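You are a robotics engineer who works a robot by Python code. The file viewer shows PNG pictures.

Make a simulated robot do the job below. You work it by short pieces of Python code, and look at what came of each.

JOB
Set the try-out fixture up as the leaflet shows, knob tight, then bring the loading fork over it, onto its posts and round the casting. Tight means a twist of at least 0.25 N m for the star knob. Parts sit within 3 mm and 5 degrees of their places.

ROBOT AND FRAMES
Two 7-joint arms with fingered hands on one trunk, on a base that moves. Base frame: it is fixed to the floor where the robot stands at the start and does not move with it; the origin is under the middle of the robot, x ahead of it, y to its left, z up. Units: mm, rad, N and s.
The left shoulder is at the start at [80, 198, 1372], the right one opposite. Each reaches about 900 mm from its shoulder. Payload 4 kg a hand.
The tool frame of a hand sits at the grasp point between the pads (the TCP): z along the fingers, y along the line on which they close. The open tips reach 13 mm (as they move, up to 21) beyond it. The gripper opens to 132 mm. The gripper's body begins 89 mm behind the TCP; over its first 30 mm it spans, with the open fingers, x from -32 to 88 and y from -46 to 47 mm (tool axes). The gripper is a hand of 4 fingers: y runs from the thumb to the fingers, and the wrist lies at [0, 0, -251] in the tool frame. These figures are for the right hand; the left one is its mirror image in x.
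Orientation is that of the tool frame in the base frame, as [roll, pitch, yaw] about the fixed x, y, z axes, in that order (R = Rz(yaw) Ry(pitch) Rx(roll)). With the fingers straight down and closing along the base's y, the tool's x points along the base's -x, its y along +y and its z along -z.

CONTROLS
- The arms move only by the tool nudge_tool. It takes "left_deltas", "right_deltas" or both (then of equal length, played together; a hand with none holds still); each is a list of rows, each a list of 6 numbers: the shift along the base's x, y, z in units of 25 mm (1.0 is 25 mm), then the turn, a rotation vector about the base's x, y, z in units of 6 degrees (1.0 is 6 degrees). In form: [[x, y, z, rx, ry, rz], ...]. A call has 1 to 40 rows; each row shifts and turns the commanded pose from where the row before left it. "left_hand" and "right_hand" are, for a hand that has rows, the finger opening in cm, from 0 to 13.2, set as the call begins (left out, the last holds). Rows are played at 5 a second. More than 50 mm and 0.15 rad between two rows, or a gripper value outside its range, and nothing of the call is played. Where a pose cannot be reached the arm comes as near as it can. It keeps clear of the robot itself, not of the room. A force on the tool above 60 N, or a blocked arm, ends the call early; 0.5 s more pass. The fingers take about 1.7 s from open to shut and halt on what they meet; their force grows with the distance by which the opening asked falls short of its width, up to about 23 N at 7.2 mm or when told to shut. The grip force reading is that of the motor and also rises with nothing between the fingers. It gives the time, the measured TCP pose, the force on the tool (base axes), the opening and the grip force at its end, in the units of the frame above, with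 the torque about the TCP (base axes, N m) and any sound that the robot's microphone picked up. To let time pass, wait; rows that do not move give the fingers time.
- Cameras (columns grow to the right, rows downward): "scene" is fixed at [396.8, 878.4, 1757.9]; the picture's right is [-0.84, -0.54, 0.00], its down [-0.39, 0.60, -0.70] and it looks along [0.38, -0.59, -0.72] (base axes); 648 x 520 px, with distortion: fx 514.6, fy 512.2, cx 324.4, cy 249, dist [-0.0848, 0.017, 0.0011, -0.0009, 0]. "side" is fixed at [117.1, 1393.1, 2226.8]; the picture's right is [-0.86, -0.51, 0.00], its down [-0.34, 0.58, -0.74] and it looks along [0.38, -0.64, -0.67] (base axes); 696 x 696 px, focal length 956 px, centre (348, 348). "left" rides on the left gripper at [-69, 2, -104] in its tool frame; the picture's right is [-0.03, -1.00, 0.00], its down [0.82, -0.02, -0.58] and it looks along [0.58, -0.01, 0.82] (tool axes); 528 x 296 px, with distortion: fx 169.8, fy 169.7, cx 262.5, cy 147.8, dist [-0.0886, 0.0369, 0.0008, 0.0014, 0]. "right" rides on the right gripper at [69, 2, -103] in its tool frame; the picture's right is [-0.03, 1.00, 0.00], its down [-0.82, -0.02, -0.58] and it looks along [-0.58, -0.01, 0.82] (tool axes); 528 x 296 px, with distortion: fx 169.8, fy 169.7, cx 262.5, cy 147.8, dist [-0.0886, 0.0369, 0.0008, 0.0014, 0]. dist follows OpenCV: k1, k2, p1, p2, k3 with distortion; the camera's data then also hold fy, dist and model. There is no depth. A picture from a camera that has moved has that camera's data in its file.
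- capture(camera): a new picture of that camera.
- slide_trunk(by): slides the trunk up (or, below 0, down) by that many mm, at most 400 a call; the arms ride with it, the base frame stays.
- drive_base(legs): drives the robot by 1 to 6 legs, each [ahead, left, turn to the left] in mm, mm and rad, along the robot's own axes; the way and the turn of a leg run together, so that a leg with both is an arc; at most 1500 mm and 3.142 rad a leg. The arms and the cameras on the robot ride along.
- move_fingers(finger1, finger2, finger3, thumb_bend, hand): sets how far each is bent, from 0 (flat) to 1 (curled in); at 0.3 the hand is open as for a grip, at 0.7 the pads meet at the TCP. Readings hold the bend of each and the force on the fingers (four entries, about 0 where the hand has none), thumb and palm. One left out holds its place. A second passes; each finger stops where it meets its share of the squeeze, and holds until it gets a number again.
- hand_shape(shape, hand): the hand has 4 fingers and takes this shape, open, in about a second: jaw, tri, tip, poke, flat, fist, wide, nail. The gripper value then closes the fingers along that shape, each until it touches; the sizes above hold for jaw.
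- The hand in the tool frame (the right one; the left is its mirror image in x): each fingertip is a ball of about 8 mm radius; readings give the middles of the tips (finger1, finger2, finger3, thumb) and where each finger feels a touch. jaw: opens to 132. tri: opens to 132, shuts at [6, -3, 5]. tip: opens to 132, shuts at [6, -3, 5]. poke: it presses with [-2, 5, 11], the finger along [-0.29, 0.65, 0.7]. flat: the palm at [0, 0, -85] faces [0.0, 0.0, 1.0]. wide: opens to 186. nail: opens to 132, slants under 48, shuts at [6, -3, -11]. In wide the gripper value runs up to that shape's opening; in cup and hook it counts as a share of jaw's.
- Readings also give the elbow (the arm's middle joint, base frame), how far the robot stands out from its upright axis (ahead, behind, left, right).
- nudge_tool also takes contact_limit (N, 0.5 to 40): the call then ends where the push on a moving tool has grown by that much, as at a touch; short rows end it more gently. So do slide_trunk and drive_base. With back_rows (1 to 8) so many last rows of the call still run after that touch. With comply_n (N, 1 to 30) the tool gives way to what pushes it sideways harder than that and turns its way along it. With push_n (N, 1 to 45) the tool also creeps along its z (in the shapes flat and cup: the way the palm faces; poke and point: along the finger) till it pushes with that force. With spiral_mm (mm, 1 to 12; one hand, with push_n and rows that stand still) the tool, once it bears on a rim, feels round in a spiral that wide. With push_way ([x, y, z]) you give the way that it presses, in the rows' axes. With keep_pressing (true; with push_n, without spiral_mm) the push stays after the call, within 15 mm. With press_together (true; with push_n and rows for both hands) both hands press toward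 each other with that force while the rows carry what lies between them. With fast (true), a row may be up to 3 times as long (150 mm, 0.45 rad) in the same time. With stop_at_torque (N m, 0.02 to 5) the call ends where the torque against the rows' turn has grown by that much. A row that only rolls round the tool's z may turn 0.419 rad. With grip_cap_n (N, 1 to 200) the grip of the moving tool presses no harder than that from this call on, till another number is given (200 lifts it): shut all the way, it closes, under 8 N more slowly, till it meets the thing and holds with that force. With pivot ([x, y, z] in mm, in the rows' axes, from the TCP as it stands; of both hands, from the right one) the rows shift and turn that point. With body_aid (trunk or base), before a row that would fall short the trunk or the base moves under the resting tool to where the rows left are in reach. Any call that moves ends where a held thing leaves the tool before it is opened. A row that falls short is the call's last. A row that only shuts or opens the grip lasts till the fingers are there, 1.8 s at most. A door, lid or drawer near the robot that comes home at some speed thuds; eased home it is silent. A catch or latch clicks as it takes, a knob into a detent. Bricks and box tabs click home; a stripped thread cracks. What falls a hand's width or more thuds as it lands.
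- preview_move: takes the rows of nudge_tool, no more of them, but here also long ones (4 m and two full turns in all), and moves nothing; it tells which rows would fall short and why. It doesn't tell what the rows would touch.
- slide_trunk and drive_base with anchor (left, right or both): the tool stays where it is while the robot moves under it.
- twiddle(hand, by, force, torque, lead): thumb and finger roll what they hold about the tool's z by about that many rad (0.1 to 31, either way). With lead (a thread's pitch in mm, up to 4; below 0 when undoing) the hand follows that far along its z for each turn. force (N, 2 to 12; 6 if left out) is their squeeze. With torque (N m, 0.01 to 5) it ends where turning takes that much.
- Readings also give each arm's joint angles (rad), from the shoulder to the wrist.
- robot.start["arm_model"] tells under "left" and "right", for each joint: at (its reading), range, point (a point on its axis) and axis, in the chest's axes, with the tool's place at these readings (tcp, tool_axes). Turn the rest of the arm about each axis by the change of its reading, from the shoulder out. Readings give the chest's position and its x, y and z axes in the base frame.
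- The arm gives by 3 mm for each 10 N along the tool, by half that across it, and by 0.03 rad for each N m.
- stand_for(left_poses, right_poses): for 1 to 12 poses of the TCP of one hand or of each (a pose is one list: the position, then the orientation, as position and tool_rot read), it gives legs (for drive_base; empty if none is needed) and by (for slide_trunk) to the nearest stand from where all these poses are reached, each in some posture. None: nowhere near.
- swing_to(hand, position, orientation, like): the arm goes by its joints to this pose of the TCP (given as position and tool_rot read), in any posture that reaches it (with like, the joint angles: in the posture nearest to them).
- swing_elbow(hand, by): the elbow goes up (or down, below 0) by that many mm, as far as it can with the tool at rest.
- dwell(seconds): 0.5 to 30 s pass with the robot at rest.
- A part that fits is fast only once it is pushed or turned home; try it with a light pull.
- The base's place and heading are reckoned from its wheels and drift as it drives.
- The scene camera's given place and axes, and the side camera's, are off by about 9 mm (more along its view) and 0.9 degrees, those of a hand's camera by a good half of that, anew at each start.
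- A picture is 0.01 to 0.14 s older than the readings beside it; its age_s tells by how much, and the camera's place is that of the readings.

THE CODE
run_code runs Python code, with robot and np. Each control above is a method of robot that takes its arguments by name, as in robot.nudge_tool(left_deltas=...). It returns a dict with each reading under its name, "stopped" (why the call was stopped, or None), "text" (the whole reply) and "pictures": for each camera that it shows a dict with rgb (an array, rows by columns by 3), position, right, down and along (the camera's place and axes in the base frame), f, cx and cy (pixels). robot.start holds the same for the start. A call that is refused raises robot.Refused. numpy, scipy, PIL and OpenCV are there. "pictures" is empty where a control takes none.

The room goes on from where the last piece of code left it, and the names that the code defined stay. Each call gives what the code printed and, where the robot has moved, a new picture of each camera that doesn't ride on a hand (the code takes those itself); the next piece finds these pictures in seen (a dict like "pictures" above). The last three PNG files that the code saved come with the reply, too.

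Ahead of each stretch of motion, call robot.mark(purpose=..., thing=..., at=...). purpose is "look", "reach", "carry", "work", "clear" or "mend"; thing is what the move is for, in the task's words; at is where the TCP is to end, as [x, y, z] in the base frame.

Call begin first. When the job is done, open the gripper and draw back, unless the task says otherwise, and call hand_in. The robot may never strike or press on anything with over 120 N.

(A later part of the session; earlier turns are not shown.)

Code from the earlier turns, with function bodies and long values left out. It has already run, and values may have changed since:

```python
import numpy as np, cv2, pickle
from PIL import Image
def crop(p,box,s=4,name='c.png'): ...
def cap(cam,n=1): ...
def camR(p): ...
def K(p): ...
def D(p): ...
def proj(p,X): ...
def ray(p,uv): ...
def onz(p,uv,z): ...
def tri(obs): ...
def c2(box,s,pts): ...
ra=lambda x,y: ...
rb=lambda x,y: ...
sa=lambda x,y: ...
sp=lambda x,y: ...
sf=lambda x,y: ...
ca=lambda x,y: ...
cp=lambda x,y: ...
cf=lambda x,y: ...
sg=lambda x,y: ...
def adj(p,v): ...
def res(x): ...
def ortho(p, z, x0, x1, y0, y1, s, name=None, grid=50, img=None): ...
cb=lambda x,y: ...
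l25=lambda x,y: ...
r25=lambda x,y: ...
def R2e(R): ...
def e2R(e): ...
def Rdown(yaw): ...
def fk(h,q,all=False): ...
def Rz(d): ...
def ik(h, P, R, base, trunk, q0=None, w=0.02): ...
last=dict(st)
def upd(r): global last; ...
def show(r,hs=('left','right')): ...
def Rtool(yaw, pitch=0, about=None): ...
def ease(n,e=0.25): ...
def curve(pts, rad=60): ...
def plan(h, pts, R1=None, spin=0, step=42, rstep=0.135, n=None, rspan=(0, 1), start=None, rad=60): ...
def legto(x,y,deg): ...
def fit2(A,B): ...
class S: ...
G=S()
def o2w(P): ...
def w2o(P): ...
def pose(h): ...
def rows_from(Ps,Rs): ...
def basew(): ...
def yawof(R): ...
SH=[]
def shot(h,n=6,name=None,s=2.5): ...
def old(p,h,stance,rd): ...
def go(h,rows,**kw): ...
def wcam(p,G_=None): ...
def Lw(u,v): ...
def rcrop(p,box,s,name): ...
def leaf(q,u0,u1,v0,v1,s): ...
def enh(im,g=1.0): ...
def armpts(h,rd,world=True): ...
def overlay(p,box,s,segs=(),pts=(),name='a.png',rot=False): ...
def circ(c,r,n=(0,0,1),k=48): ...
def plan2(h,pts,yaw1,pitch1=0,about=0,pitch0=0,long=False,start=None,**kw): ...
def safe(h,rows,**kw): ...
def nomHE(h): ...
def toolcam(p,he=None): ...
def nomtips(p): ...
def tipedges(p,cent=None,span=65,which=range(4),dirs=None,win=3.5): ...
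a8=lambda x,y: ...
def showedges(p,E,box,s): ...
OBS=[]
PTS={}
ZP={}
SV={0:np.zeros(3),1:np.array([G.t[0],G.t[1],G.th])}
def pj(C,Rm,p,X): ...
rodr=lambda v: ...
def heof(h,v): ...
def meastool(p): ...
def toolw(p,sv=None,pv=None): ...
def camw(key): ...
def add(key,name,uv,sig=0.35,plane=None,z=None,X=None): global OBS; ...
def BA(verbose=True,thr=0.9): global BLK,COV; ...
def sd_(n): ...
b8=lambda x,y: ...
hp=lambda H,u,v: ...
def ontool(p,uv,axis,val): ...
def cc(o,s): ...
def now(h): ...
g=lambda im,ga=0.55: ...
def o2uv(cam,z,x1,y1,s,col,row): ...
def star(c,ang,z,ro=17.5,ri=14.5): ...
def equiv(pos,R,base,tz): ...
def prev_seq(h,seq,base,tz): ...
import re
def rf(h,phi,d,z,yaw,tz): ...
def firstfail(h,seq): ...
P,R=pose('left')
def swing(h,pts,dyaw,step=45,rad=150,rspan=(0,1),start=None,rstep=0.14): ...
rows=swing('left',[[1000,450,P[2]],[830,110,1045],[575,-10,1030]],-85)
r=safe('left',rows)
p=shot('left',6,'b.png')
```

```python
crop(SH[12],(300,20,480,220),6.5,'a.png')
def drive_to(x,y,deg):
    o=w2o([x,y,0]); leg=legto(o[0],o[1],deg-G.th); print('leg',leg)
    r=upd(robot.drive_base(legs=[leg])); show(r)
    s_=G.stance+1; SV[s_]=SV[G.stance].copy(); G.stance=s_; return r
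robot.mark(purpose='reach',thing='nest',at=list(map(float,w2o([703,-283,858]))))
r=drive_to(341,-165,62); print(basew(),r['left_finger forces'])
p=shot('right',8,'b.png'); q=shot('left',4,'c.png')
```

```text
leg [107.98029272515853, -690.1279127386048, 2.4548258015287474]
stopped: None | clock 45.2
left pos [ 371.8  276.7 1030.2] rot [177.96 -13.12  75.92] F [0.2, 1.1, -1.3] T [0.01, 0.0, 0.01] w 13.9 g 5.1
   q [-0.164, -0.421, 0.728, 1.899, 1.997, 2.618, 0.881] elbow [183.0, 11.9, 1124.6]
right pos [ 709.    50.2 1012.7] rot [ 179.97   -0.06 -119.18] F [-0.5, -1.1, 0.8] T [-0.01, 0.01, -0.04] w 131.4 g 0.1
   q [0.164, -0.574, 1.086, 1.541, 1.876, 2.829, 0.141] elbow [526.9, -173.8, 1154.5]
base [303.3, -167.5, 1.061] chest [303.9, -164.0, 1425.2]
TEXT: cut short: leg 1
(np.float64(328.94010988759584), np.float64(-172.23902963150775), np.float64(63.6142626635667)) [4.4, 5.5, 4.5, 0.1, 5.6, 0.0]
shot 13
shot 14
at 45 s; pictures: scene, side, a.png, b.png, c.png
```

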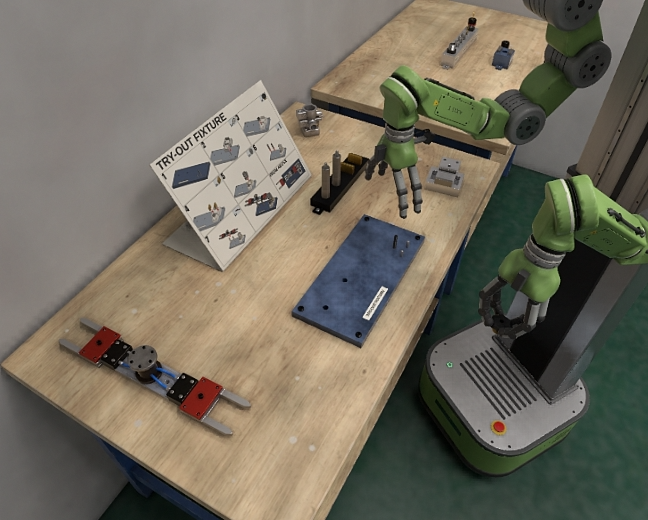

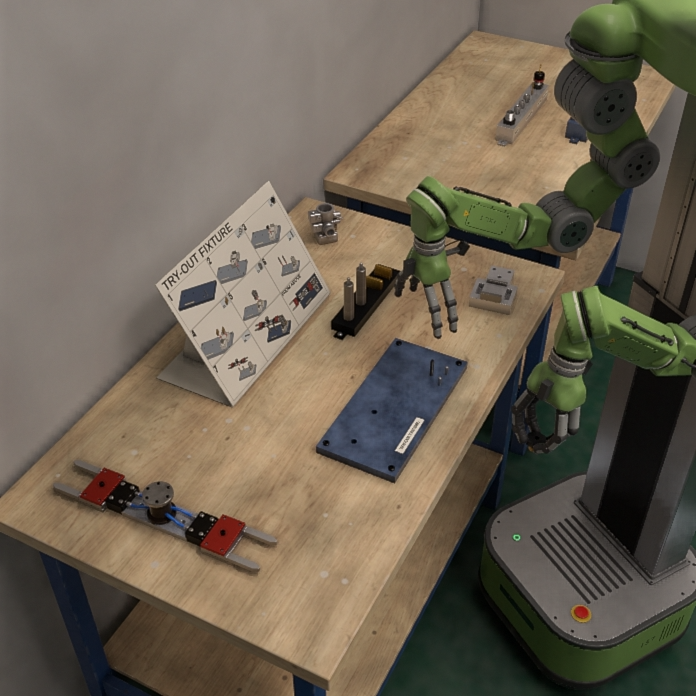

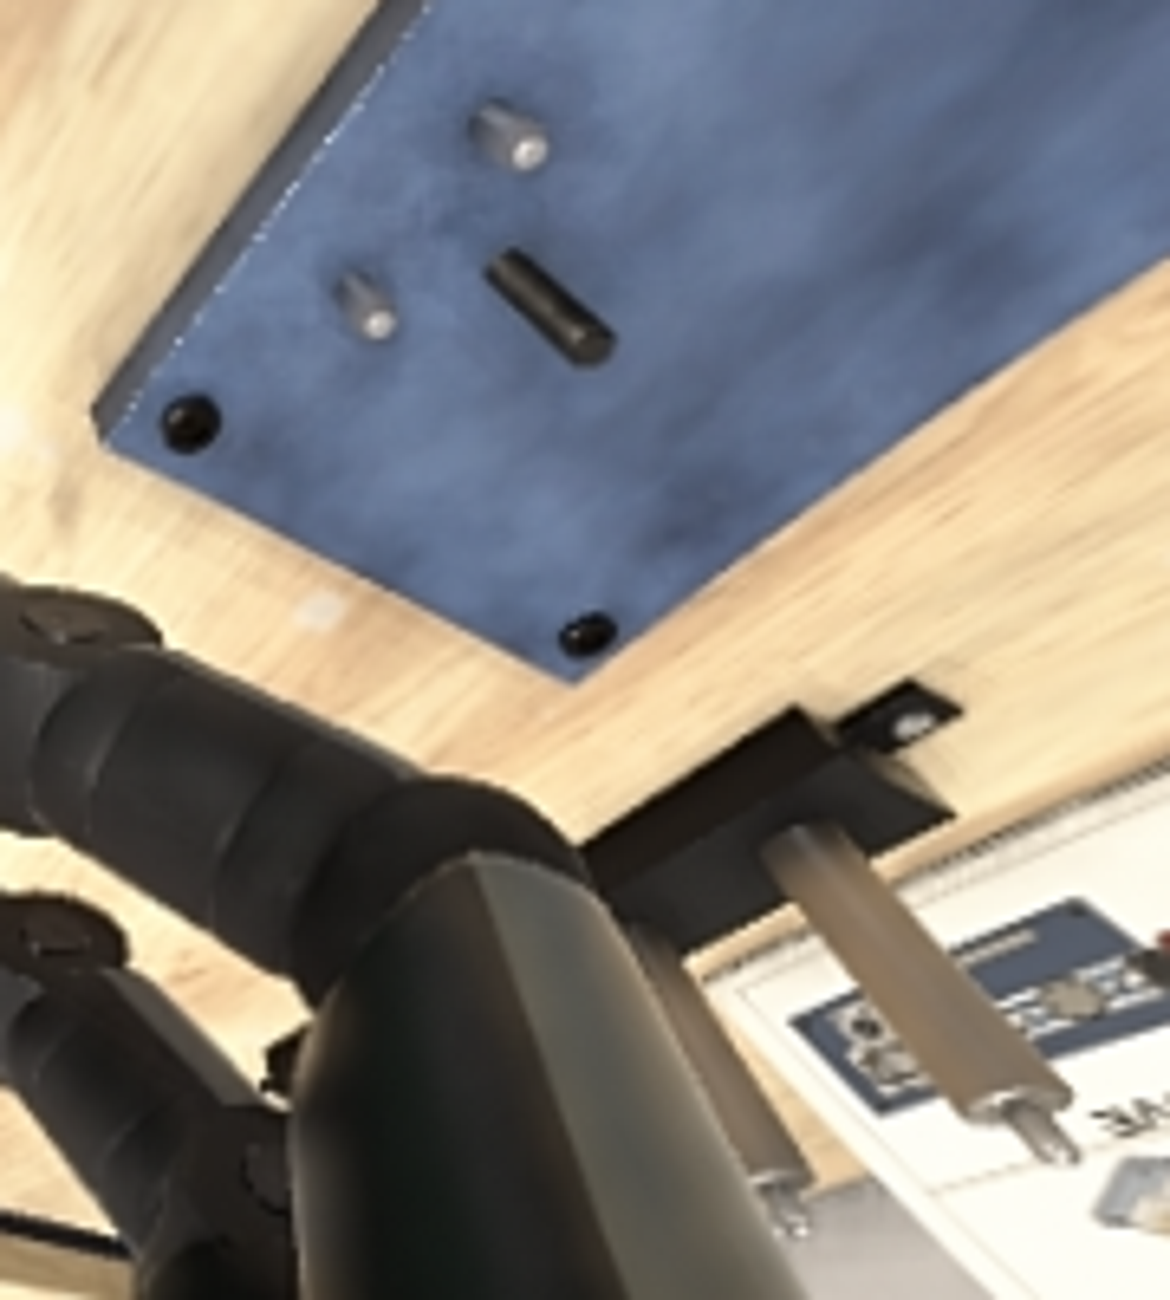

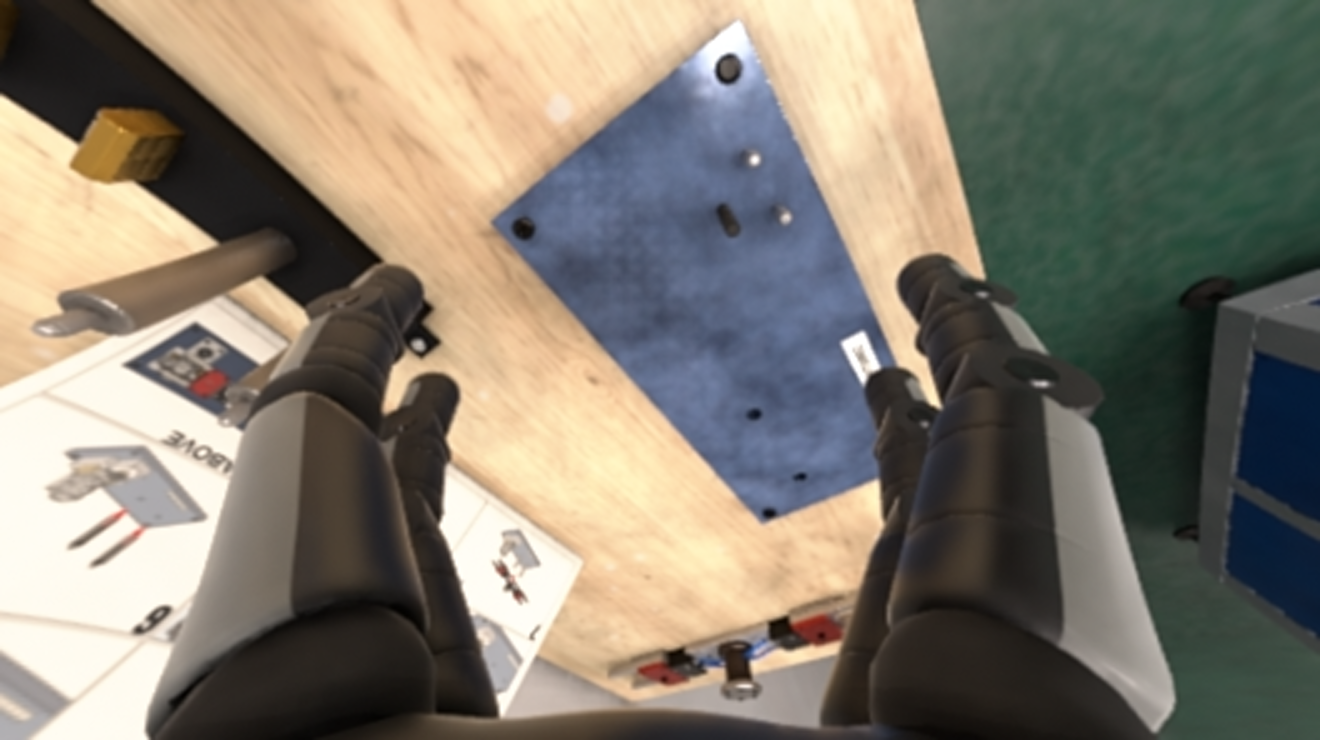

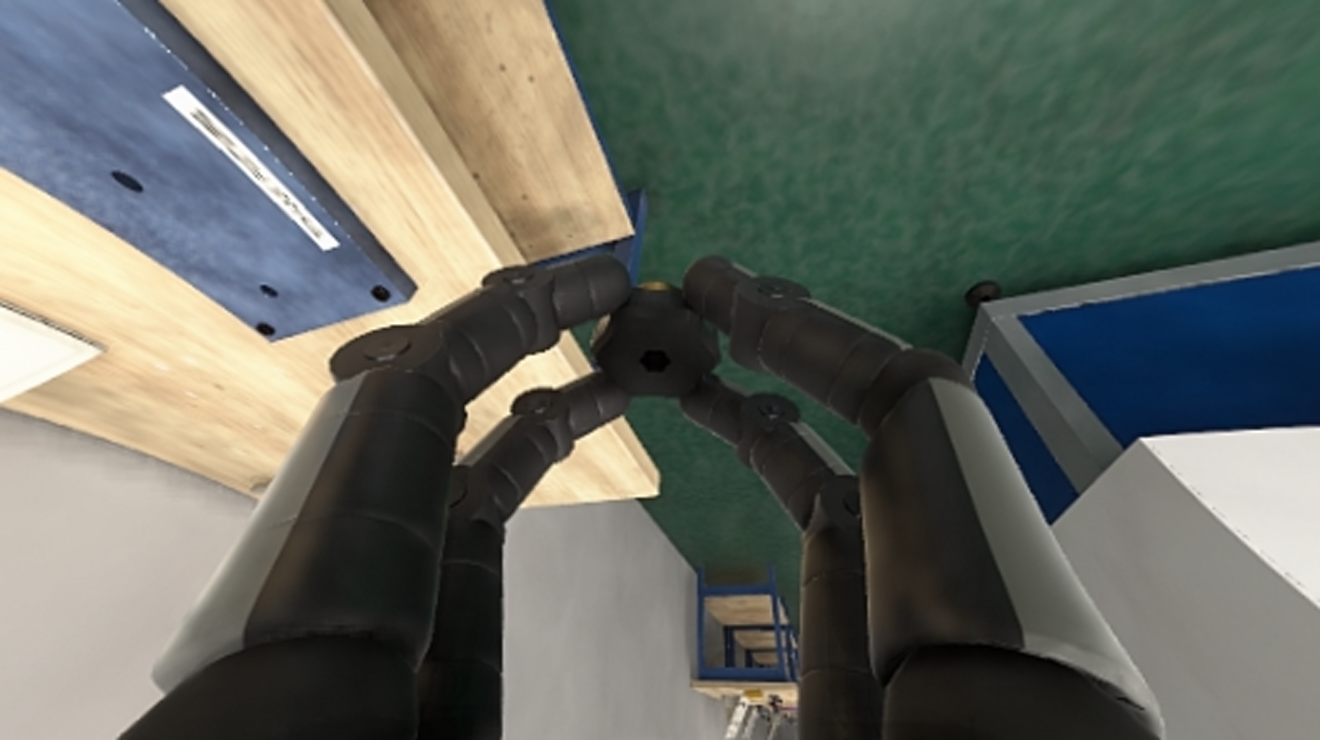

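```python
def blob(p,uv,rad=5,dark=True):
    # centroid of a dark (or bright) blob near uv
    g=p['rgb'].astype(float).sum(2)/3; u,v=uv
    for it in range(3):
        x0,y0=int(round(u))-rad-2,int(round(v))-rad-2; n=2*rad+5
        if x0<0 or y0<0 or x0+n>g.shape[1] or y0+n>g.shape[0]: return np.array(uv,float)
        w=cv2.resize(g[y0:y0+n,x0:x0+n],None,fx=8,fy=8,interpolation=cv2.INTER_CUBIC)
        yy,xx=np.mgrid[:8*n,:8*n]; X=(xx+0.5)/8-0.5+x0; Y=(yy+0.5)/8-0.5+y0; rr=np.hypot(X-u,Y-v)
        bg=np.median(w[(rr>rad)&(rr<rad+1.5)]); s=(bg-w) if dark else (w-bg); s[rr>rad]=0
        m=(s>0.45*s.max()).astype(np.uint8); nl,lab=cv2.connectedComponents(m); k=lab.ravel()[s.argmax()]
        hull=cv2.convexHull(np.argwhere(lab==k)[:,::-1].astype(np.int32)); m=np.zeros_like(m); cv2.fillConvexPoly(m,hull,1)
        u,v=X[m>0].mean(),Y[m>0].mean()
    return np.array([u,v])
a=cc((300,20),6.5)
add(12,'b4',a(191,424),0.3); add(12,'b3',a(587,635),0.3); add(12,'pc4',a(104,441),0.5); add(12,'pc3',a(573,686),0.4)
add(12,'studtop',a(594,346),0.4); add(12,'pinAtop',a(379,322),0.35); add(12,'pinBtop',a(529,150),0.35); add(12,'s16',a(321,611),0.4,'t'); add(12,'post1',a(1063,1158),0.7)
a=cc((200,90),10); add(12,'nh3',a(628,941),0.4); add(12,'nh1',a(546,970),0.5)
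R_={'b4':(728,68,7),'b3':(523,228,6),'hA':(754,414,4),'hB':(800,477,3),'b1':(769,513,3),'k2':(592,379,3)}
for n,(u,v,rd) in R_.items(): add(13,n,blob(SH[13],l25(u,v),rd),0.3)
add(13,'s16',blob(SH[13],l25(558,107),7,False),0.4); add(13,'pc3',l25(493,222),0.6); add(13,'s14',blob(SH[13],l25(482,395),3,False),0.5)
L_={'hA':(128,181,9),'hB':(268,291,5),'b1':(265,330,5),'b2':(381,293,6)}
for n,(u,v,rd) in L_.items(): add(14,n,blob(SH[14],l25(u,v),rd),0.3)
add(14,'lab1',l25(340,245),0.6); add(14,'lab2',l25(324,250),0.6); add(14,'lab3',l25(163,96),0.6); add(14,'lab4',l25(181,85),0.6); add(14,'L3',l25(106,349),0.7)
BA(); print(basew())
crop(SH[13],(270,45,340,110),16,'a.png'); crop(SH[13],(0,0,130,150),8,'b.png')
```

```text
it 8 cost 186.8 nobs 205 tip r,dz [ 8.3  -0.14]
left [ 6.06 -2.19  5.43] [-0.69 -0.34  0.15] sd [0.33 0.24 0.5 ] [0.08 0.1  0.07]
right [-4.72 -0.07  2.94] [ 0.61  0.1  -0.32] sd [0.47 0.4  0.57] [0.1  0.12 0.13]
stance [33.4   0.04 -1.3 ] planes {'t': 839.9, 'n': 866.9, 'p': 859.6, 'b': 860.9, 'L': 1104.7, 'f': 912.1, 'r': 869.0, 'o': 972.7, 'red': 863.8, 'knz': 865.5}
outliers [(2, 's15', [-1.3, -1.0]), (6, 'r1a', [1.2, 0.0]), (6, 'r1d', [1.0, -0.4]), (4, 'g11', [-1.1, 0.2]), (5, 'g11', [2.4, -1.3]), (7, 'r1d', [-1.0, -0.4]), (8, 'kn2', [1.0, -1.5]), (9, 'r1a', [-1.8, -1.9]), (14, 'L3', [-0.8, -1.3])]
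(np.float64(332.8229994683611), np.float64(-174.29922911607457), np.float64(59.49013928142767))
at 45 s; pictures: a.png, b.png
```

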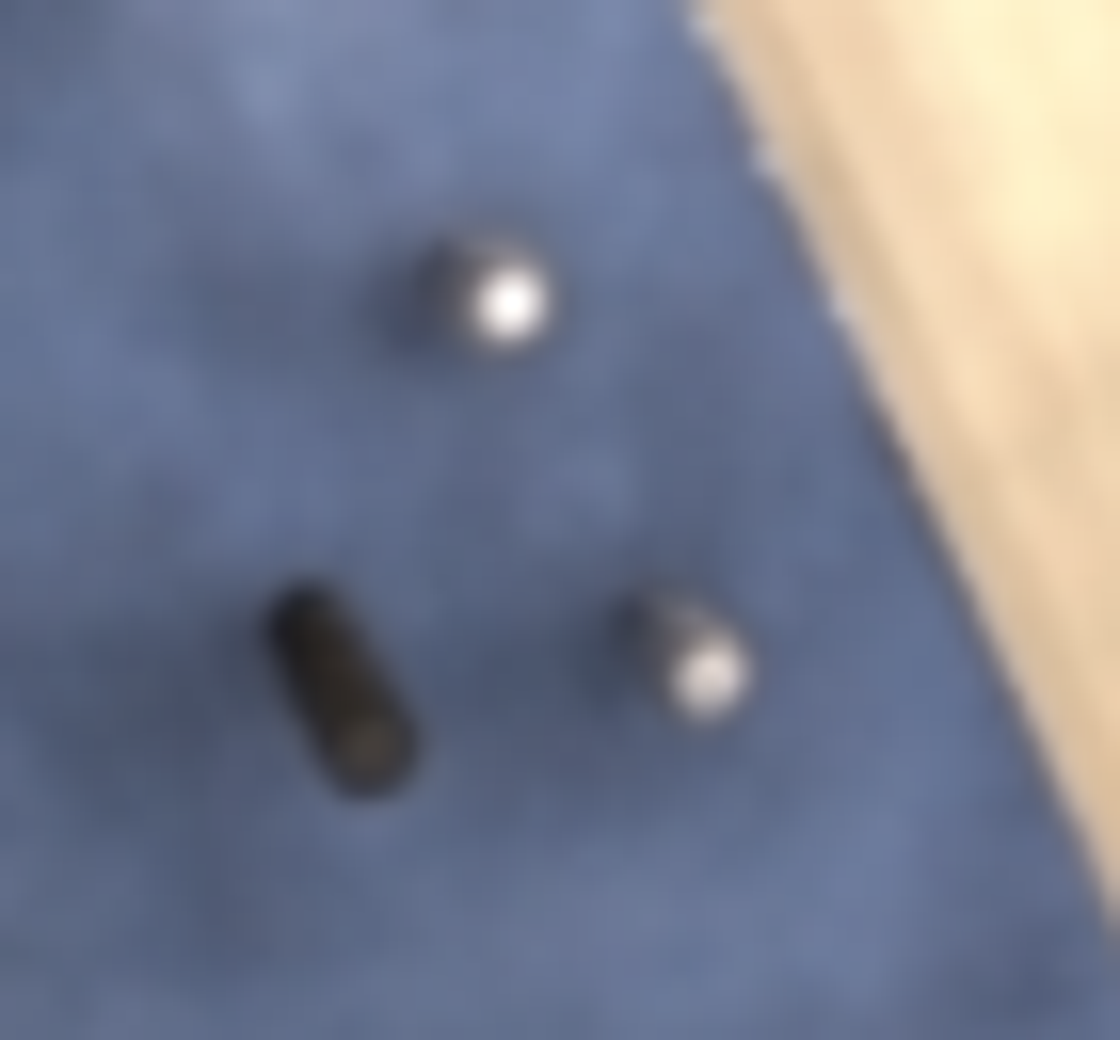

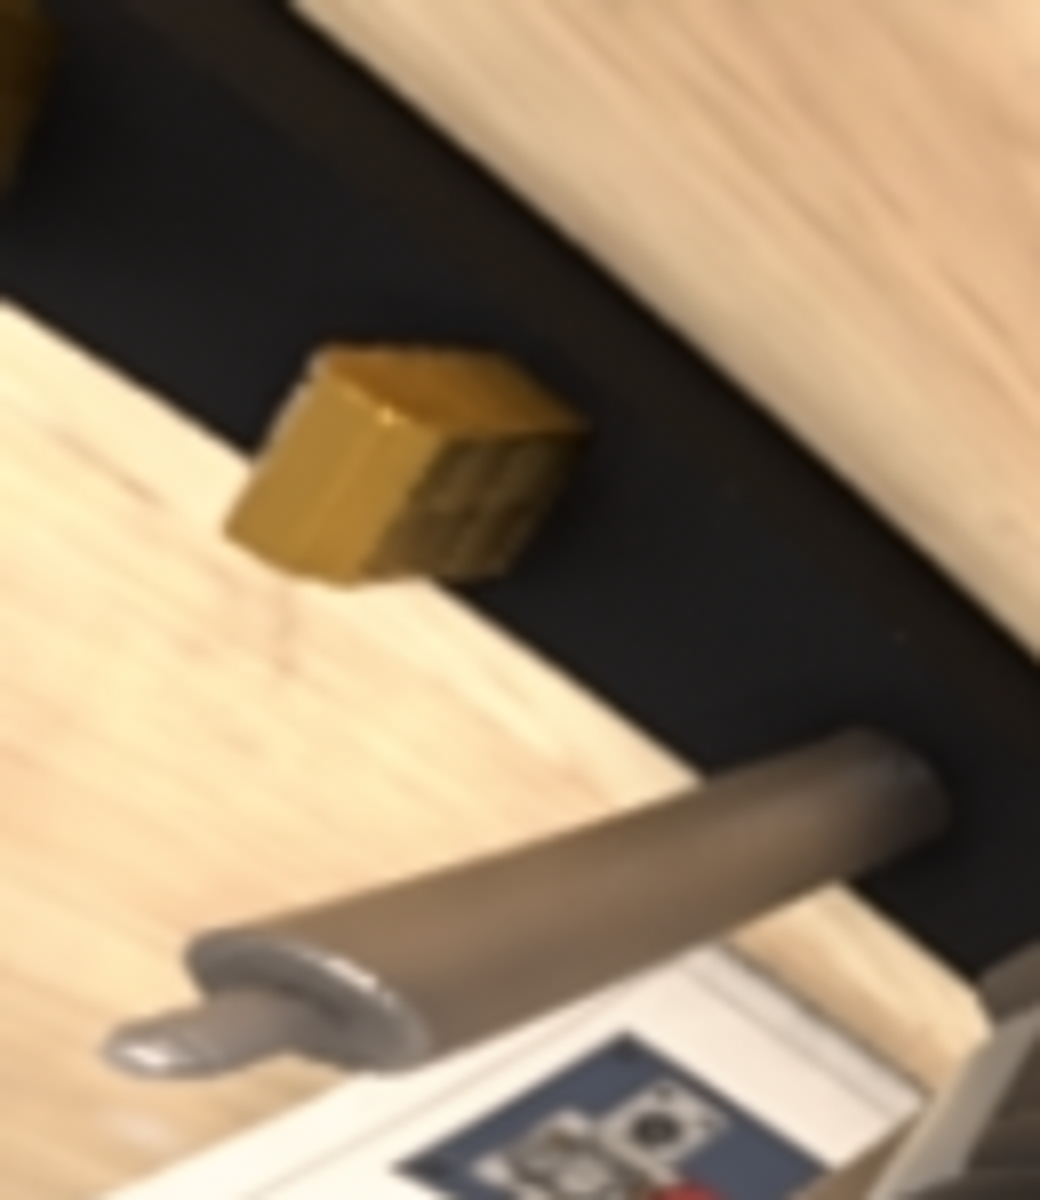

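```python
a=cc((270,45),16); add(13,'pinAtop',a(510,300),0.3); add(13,'pinBtop',a(708,673),0.3); add(13,'studtop',a(367,750),0.3)
add(13,'post2',cc((0,0),8)(130,1050),0.8)
BA(False)
for n in('studtop','pinAtop','pinBtop','nh1','nh2','nh3','post1','post2','hA','hB','ctop','nc'): print(n,PTS[n],sd_(n))
o1=ortho(camw('side'),ZP['n'],640,800,-380,-200,5,None,20); o2=ortho(camw(0),ZP['n'],640,800,-380,-200,5,None,20)
Image.fromarray(np.hstack([o1,o2])).save('a.png')
```

```text
studtop [712.11  53.3  900.5 ] [1.48 1.47 0.87]
pinAtop [686.61  33.84 878.51] [1.49 1.44 0.93]
pinBtop [684.64  69.7  878.58] [1.49 1.45 0.91]
nh1 [ 710.19 -348.23  866.89] [2.08 1.42 0.99]
nh2 [ 746.13 -341.76  866.88] [2.13 1.46 0.99]
nh3 [ 723.16 -319.48  866.89] [2.06 1.39 0.99]
post1 [954.14 -17.08 972.27] [1.81 1.91 0.88]
post2 [957.69 -78.13 972.25] [1.84 1.92 0.88]
hA [761.61 207.18 859.81] [1.57 1.6  0.72]
hB [756.6  297.11 859.81] [1.61 1.6  0.72]
ctop [1172.58 -276.17  933.17] [13.61 20.97 15.73]
nc [ 658.9  -234.88  839.97] [1.72 1.21 0.72]
at 45 s; pictures: a.png
```

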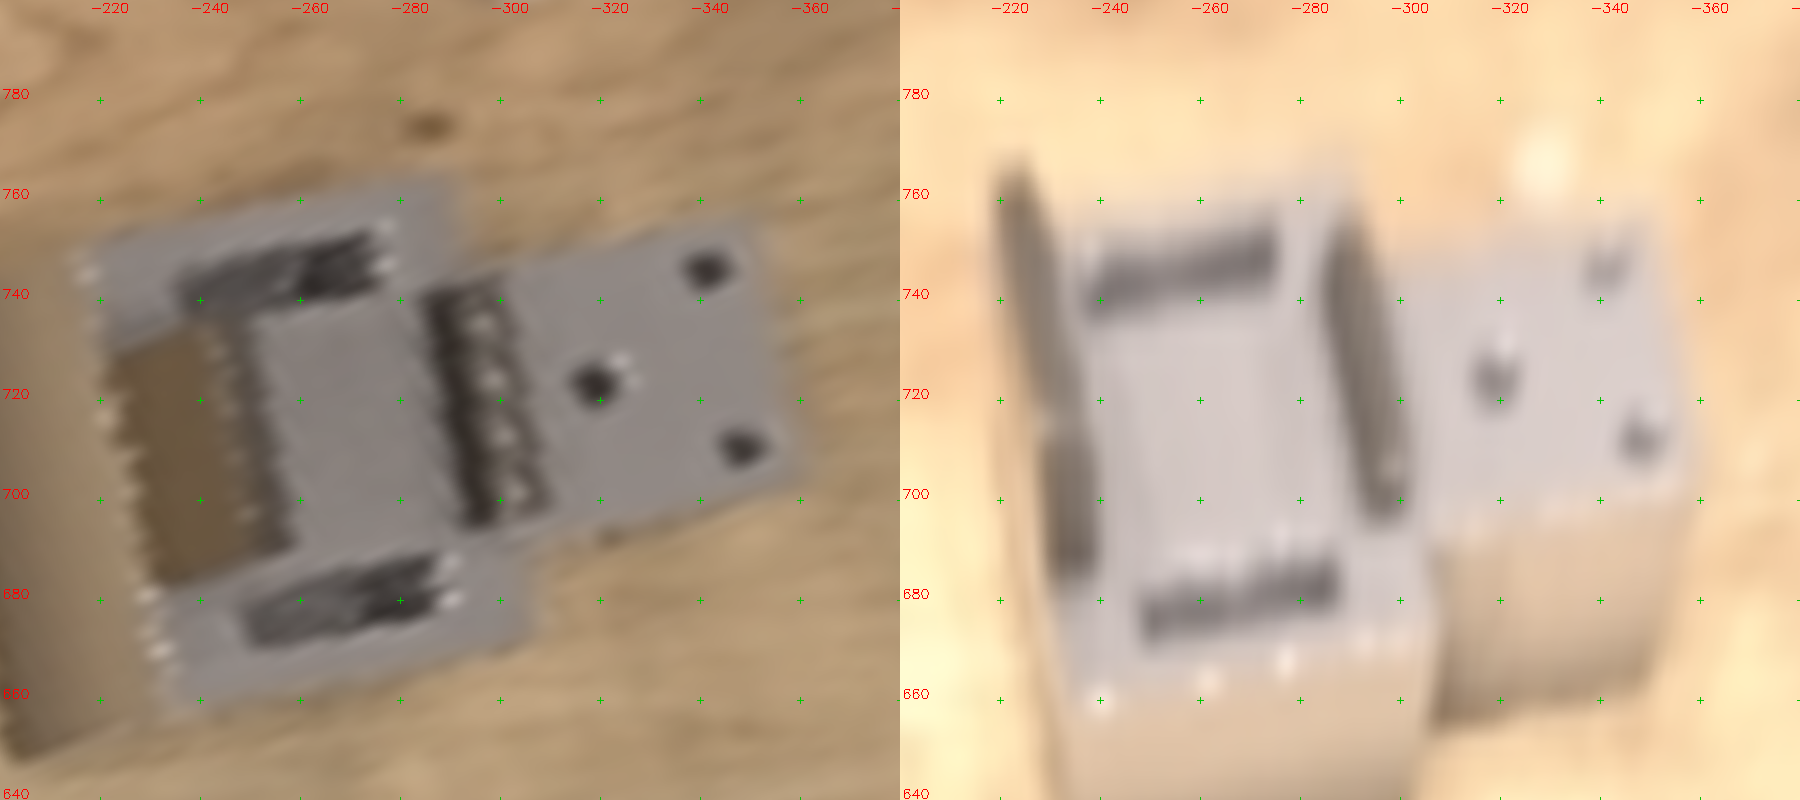

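```python
def nestframe(a='nh1',b='nh2',c='nh3'):
    v=PTS[b]-PTS[a]; m=(PTS[a]+PTS[b])/2; ang=np.degrees(np.arctan2(v[1],v[0]))+90
    u=np.array([np.cos(np.radians(ang)),np.sin(np.radians(ang)),0]); return PTS[c].copy(),ang,u
c_,ang,u=nestframe(); Tn=c_+u*(58.7-13); Tn[2]=860.5; print(ang,Tn)
robot.mark(purpose='reach',thing='nest',at=list(map(float,w2o(Tn))))
rows=plan2('right',[[835,-90,1000],[810,-260,965],[Tn[0],Tn[1],935]],ang,start=now('right'),rad=90,step=38)
r=safe('right',rows)
p=shot('right',8,'a.png')
ortho(camw(p['id']),ZP['n'],640,800,-380,-200,6,'b.png',20);
```

```text
100.2106132085554 [ 715.06 -274.51  860.5 ]
yaw turn 40.7
right hand would fall short: row 6 (row 6: the arm would meet the robot's body; short by 35.0 mm and 0.07 rad; another posture of the arm reaches the last pose; with body_aid the robot looks for a place from which the rows are in reach)
right fingertips at the last pose, as now bent (base frame): [[617.0, -293.0, 931.0], [610.0, -257.0, 931.0], [755.0, -228.0, 931.0], [762.0, -263.0, 931.0]]
Traceback (most recent call last):
  File "code45", line 8, in <module>
    r=safe('right',rows)
  File "code22", line 11, in safe
    if 'every row is in reach' not in pv['text']: print(pv['text']); raise SystemExit('not in reach')
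                                                                     ^^^^^^^^^^^^^^^^^^^^^^^^^^^^^^^^
SystemExit: not in reach
at 45 s; pictures: scene, side
```

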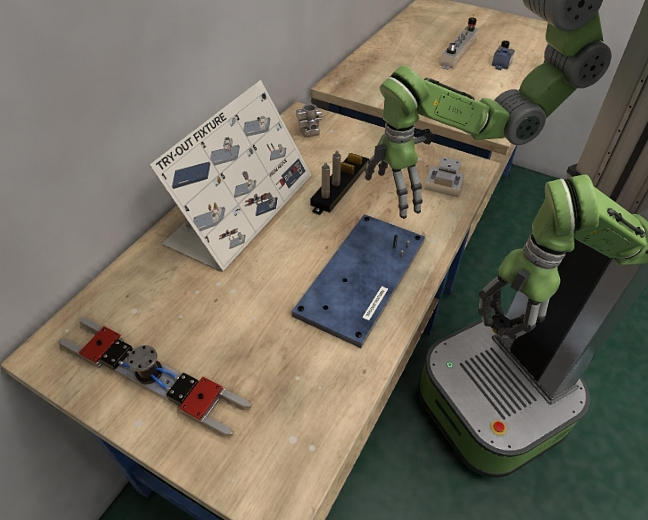

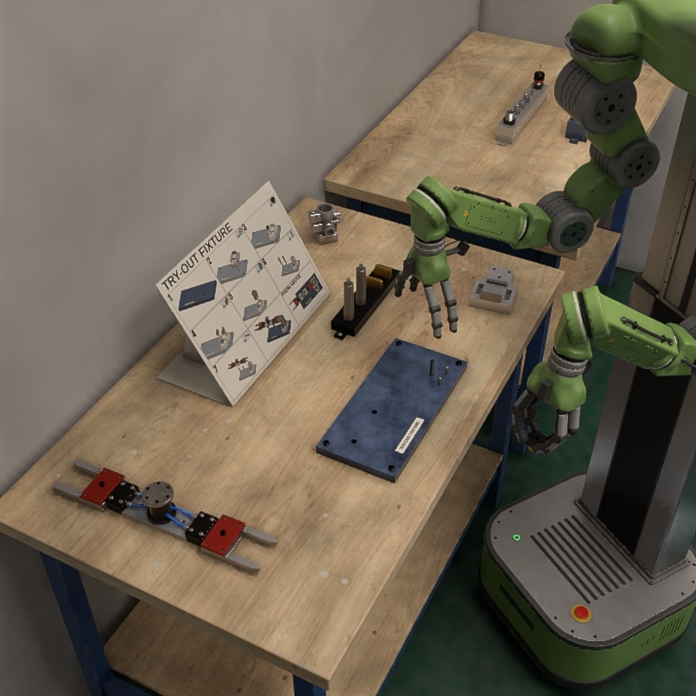

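```python
rows=plan2('right',[[815,-55,950],[840,-225,940],[Tn[0],Tn[1],935]],ang,start=now('right'),rad=70,step=38)
r=safe('right',rows)
p=shot('right',8,'a.png')
ortho(camw(p['id']),ZP['n'],640,800,-380,-200,6,'b.png',20);
```

```text
yaw turn 40.7
13 rows
stopped: None | clock 48.5
right pos [ 686.4 -259.8  934.8] rot [179.91   0.11 -78.72] F [0.8, -1.2, 0.2] T [0.03, 0.02, -0.02] w 131.4 g 0.0
   q [1.443, -0.99, 0.897, 1.894, 2.323, 2.269, -1.398] elbow [402.0, -145.9, 1151.6]
base [303.3, -167.5, 1.061] chest [303.7, -165.0, 1414.0]
TEXT: right joints allow a turn about the tool's z of: [4.538, -1.571]
world [ 713.6  -274.65  934.8 ] yaw 99.94 z-axis [-0.0019, 0.0017, -1.0]
shot 15
at 48 s; pictures: scene, side, a.png, b.png
```

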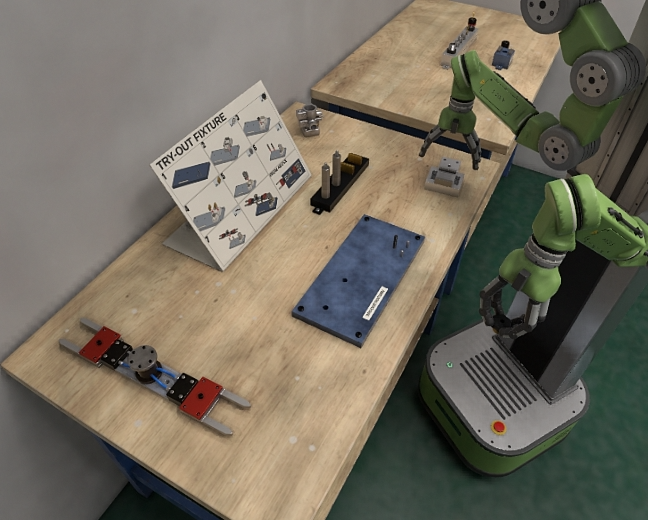

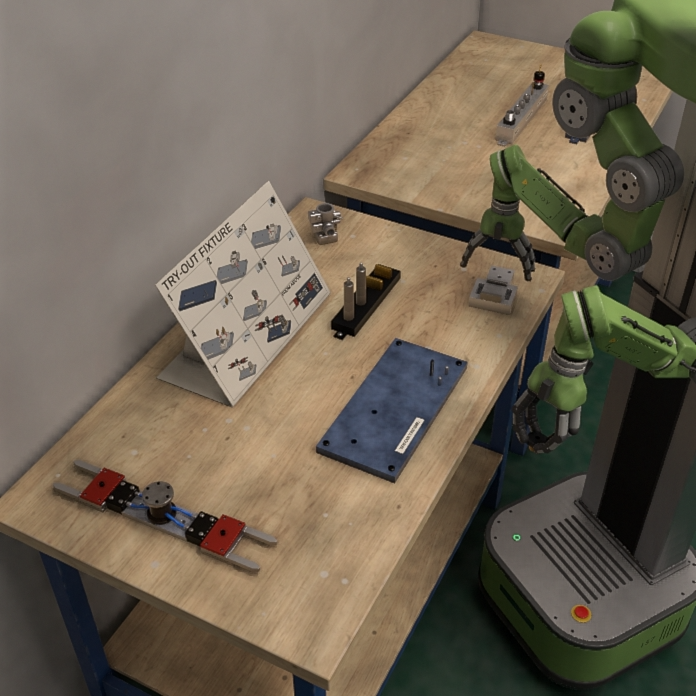

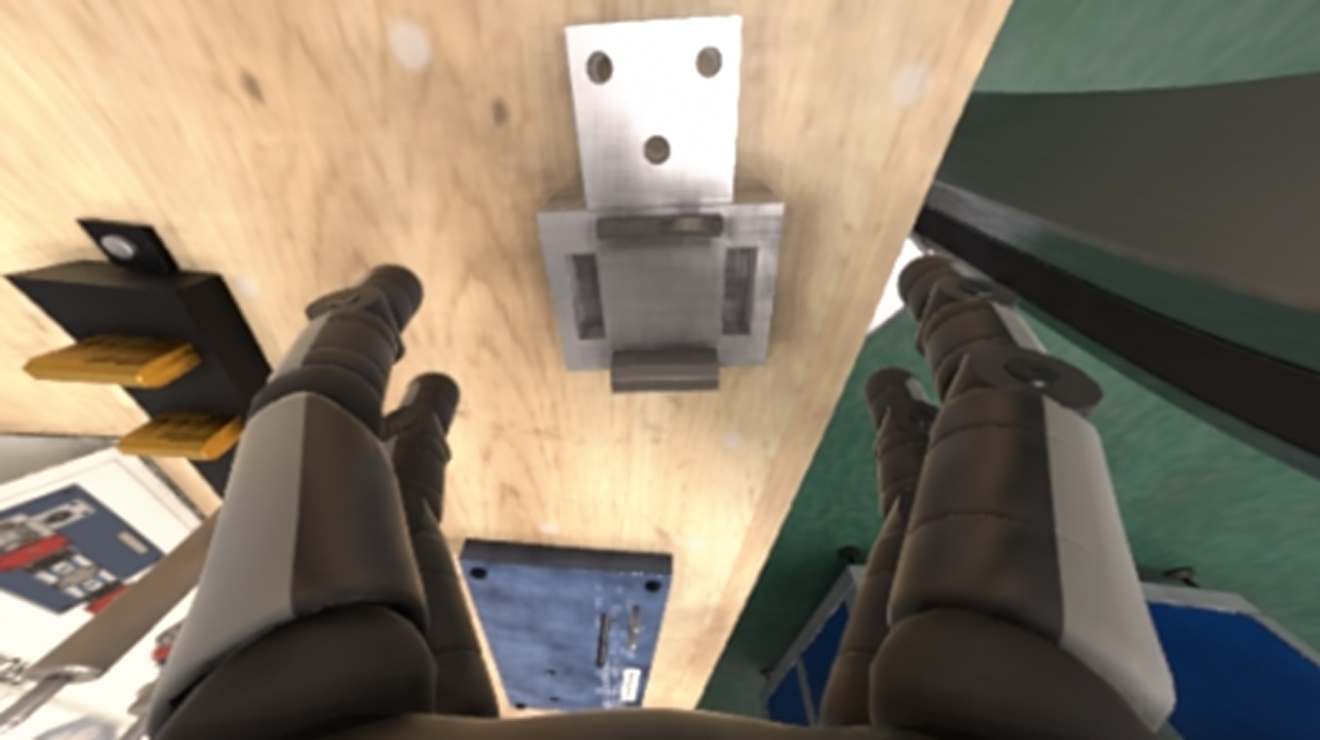

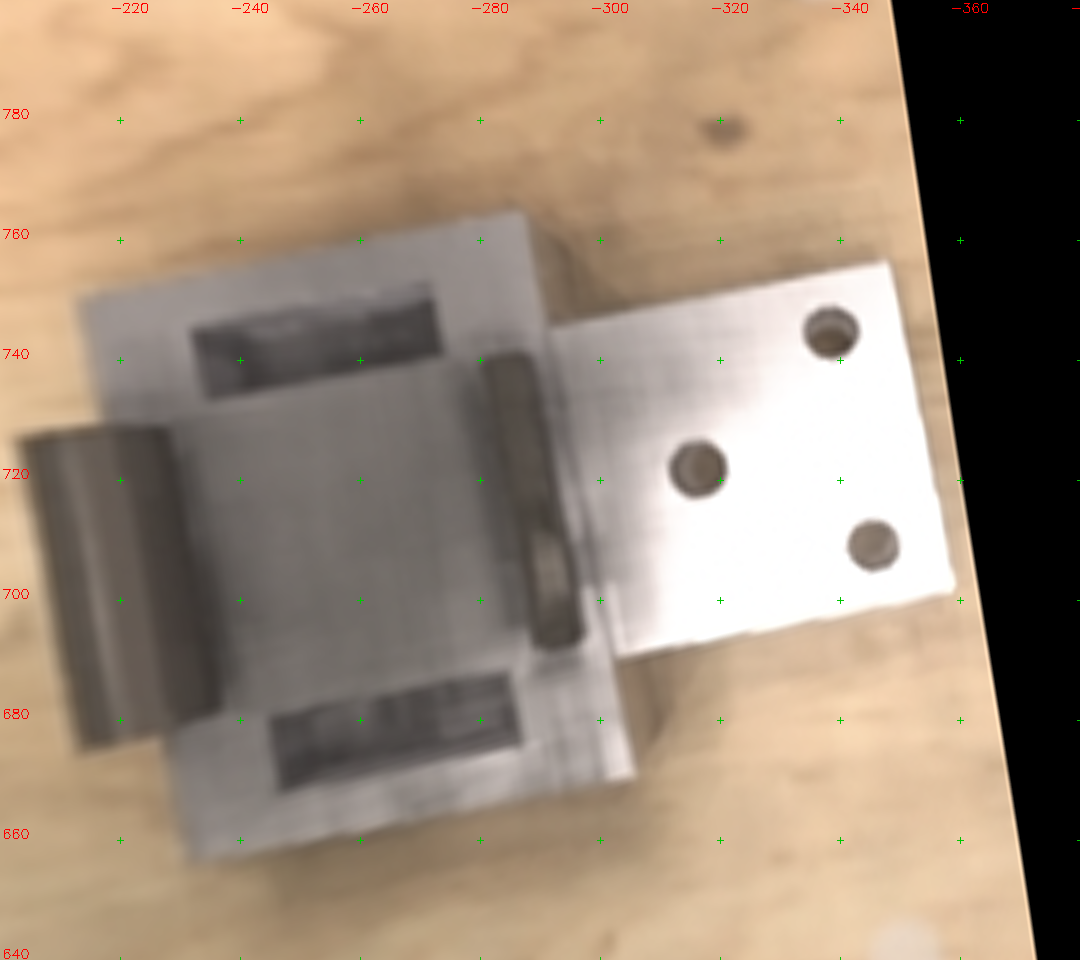

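```python
cw=camw(15); o=lambda c,r_:o2uv(cw,ZP['n'],800,-200,6,c,r_)
for n,(c,r_) in {'nh2':(831,333),'nh1':(873,545),'nh3':(698,468)}.items(): add(15,n,o(c,r_),0.2)
for n,(c,r_) in {'nsA1':(190,328),'nsA2':(432,282),'nsA3':(445,355),'nsA4':(205,401),'nsB1':(267,718),'nsB2':(511,672),'nsB3':(524,745),'nsB4':(280,792),'nt1':(888,261),'nt2':(955,589),'nw1':(525,210),'nw2':(636,777),'nw3':(190,861),'nw4':(79,297)}.items(): add(15,n,o(c,r_),0.4,'n')
P15=SH[15]
add(15,'s2',blob(P15,l25(410,46),11,False),0.4); add(15,'k1',blob(P15,l25(251,86),8),0.5); add(15,'s1',blob(P15,l25(733,440),4,False),0.5); add(15,'s16',blob(P15,l25(549,528),4,False),0.5)
add(15,'b3',blob(P15,l25(479,572),4),0.3); add(15,'b4',blob(P15,l25(653,586),4),0.3)
add(15,'k4',blob(P15,l25(500,112),6),0.4,'t'); add('side','k4',sa(917,488),0.4); add('scene','k4',ca(885,455),0.4)
add(15,'s17',blob(P15,l25(910,84),10,False),0.5,'t'); add(0,'s17',ra(232,133),0.4)
BA()
c_,ang,u=nestframe(); v=np.array([u[1],-u[0],0]); print(c_,ang)
for n in PTS:
    if n[:2] in('nh','ns','nt','nw'): print(n,np.array([(PTS[n]-c_)@u,(PTS[n]-c_)@v]))
Image.fromarray(g(np.array(crop(P15,(0,120,110,195),11,'tmp.jpg')),0.8)).rotate(180).save('a.png')
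```

```text
it 5 cost 223.5 nobs 237 tip r,dz [ 8.28 -0.13]
left [ 6.01 -2.19  5.42] [-0.69 -0.31  0.14] sd [0.33 0.24 0.5 ] [0.08 0.1  0.07]
right [-4.73 -0.06  2.89] [ 0.58  0.16 -0.29] sd [0.44 0.34 0.54] [0.08 0.09 0.1 ]
stance [32.91 -0.68 -1.33] planes {'t': 840.2, 'n': 867.8, 'p': 860.0, 'b': 861.4, 'L': 1104.8, 'f': 912.4, 'r': 869.2, 'o': 972.5, 'red': 864.0, 'knz': 865.9}
outliers [(2, 'pc4', [-0.7, 0.5]), (2, 's15', [-1.3, -1.0]), (2, 'studtop', [0.8, -0.7]), (6, 'r1a', [1.1, 0.1]), (6, 'r1d', [0.9, -0.3]), (4, 'g11', [-1.2, 0.2]), (5, 'g11', [2.4, -1.3]), (7, 'r1d', [-1.0, -0.5]), (8, 'kn2', [1.0, -1.4]), (9, 'r1a', [-1.7, -1.9]), (14, 'L3', [-1.1, -1.5]), (15, 's1', [0.6, -2.8]), (15, 's16', [-0.3, 1.0])]
[ 721.58 -319.15  867.81] 101.13276699737538
nh1 [-25.93 -18.13]
nh2 [-25.93  17.71]
nh3 [0. 0.]
nsA1 [78.   39.05]
nsA2 [37.25 38.76]
nsA3 [37.48 26.49]
nsA4 [77.9  26.71]
nsB1 [ 77.98 -26.74]
nsB2 [ 36.92 -27.1 ]
nsB3 [ 37.14 -39.37]
nsB4 [ 78.24 -39.16]
nt1 [-37.49  27.56]
nt2 [-37.85 -27.89]
nw1 [19.84 47.48]
nw2 [ 19.99 -48.16]
nw3 [ 95.04 -47.47]
nw4 [95.01 47.64]
at 48 s; pictures: a.png
```

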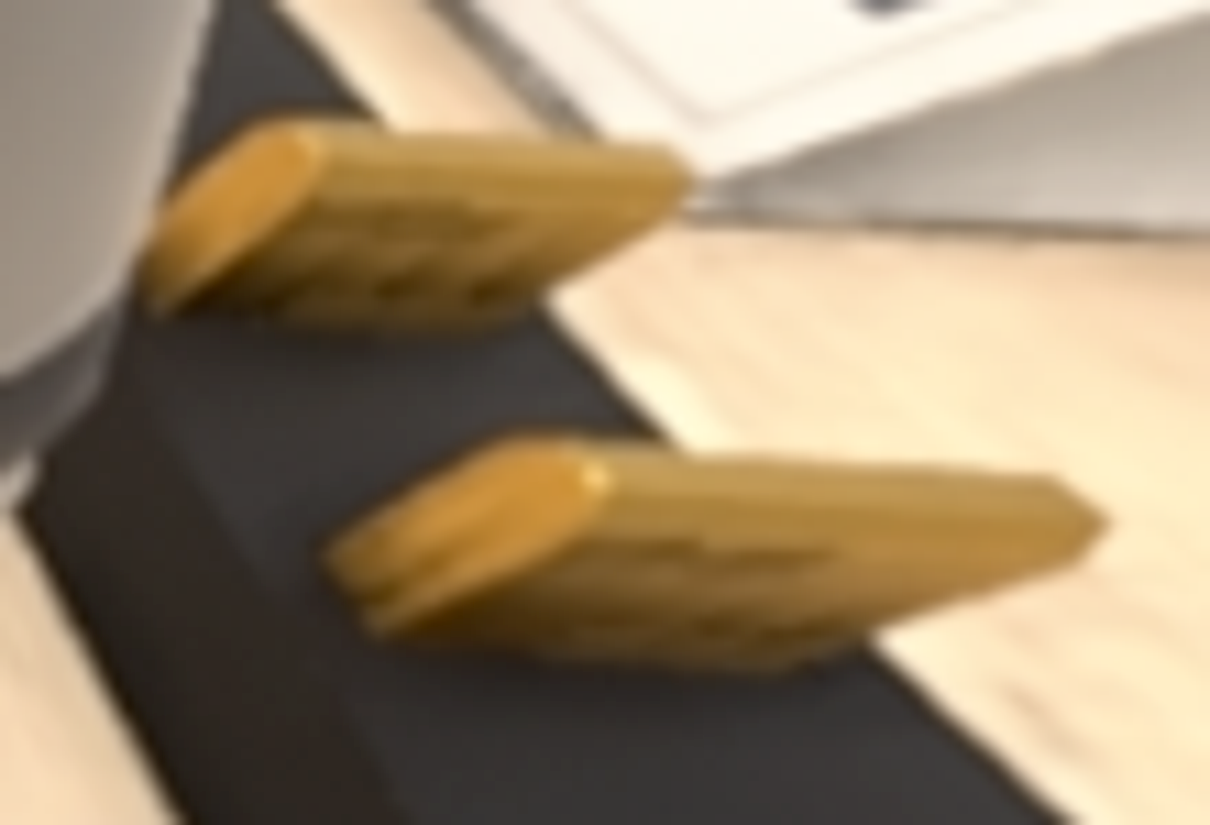

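```python
OBS=[o_ for o_ in OBS if (o_[0],o_[1]) not in((15,'s1'),(2,'s15'),(5,'g11'),(9,'r1a'))]; BA(False)
c_,ang,u=nestframe(); Tn=c_+u*45; Tn[2]=860.5
P,R=now('right'); print(P,Tn,yawof(R),ang)
rows=plan('right',[[Tn[0],Tn[1],905],Tn],R1=Rdown(ang),start=(P,R),step=12,rad=15,rspan=(0,0.5))
r=safe('right',rows)
p=shot('right',8,'a.png')
```

```text
[ 713.57 -275.88  935.38] [ 712.51 -274.57  860.5 ] 99.89920464913301 101.07363012122428
8 rows
stopped: None | clock 50.6
right pos [ 684.  -257.3  861.2] rot [-179.97   -0.11  -77.35] F [0.1, 0.7, 0.8] T [0.01, -0.03, -0.03] w 131.4 g 0.0
   q [1.433, -0.866, 0.674, 1.82, 2.482, 1.993, -1.25] elbow [396.3, -145.9, 1129.4]
base [303.3, -167.5, 1.061] chest [303.7, -165.9, 1411.0]
TEXT: right joints allow a turn about the tool's z of: [4.189, -1.745]
world [ 710.38 -273.35  861.2 ] yaw 101.26 z-axis [0.001, -0.0018, -1.0]
shot 16
at 51 s; pictures: scene, side, a.png
```

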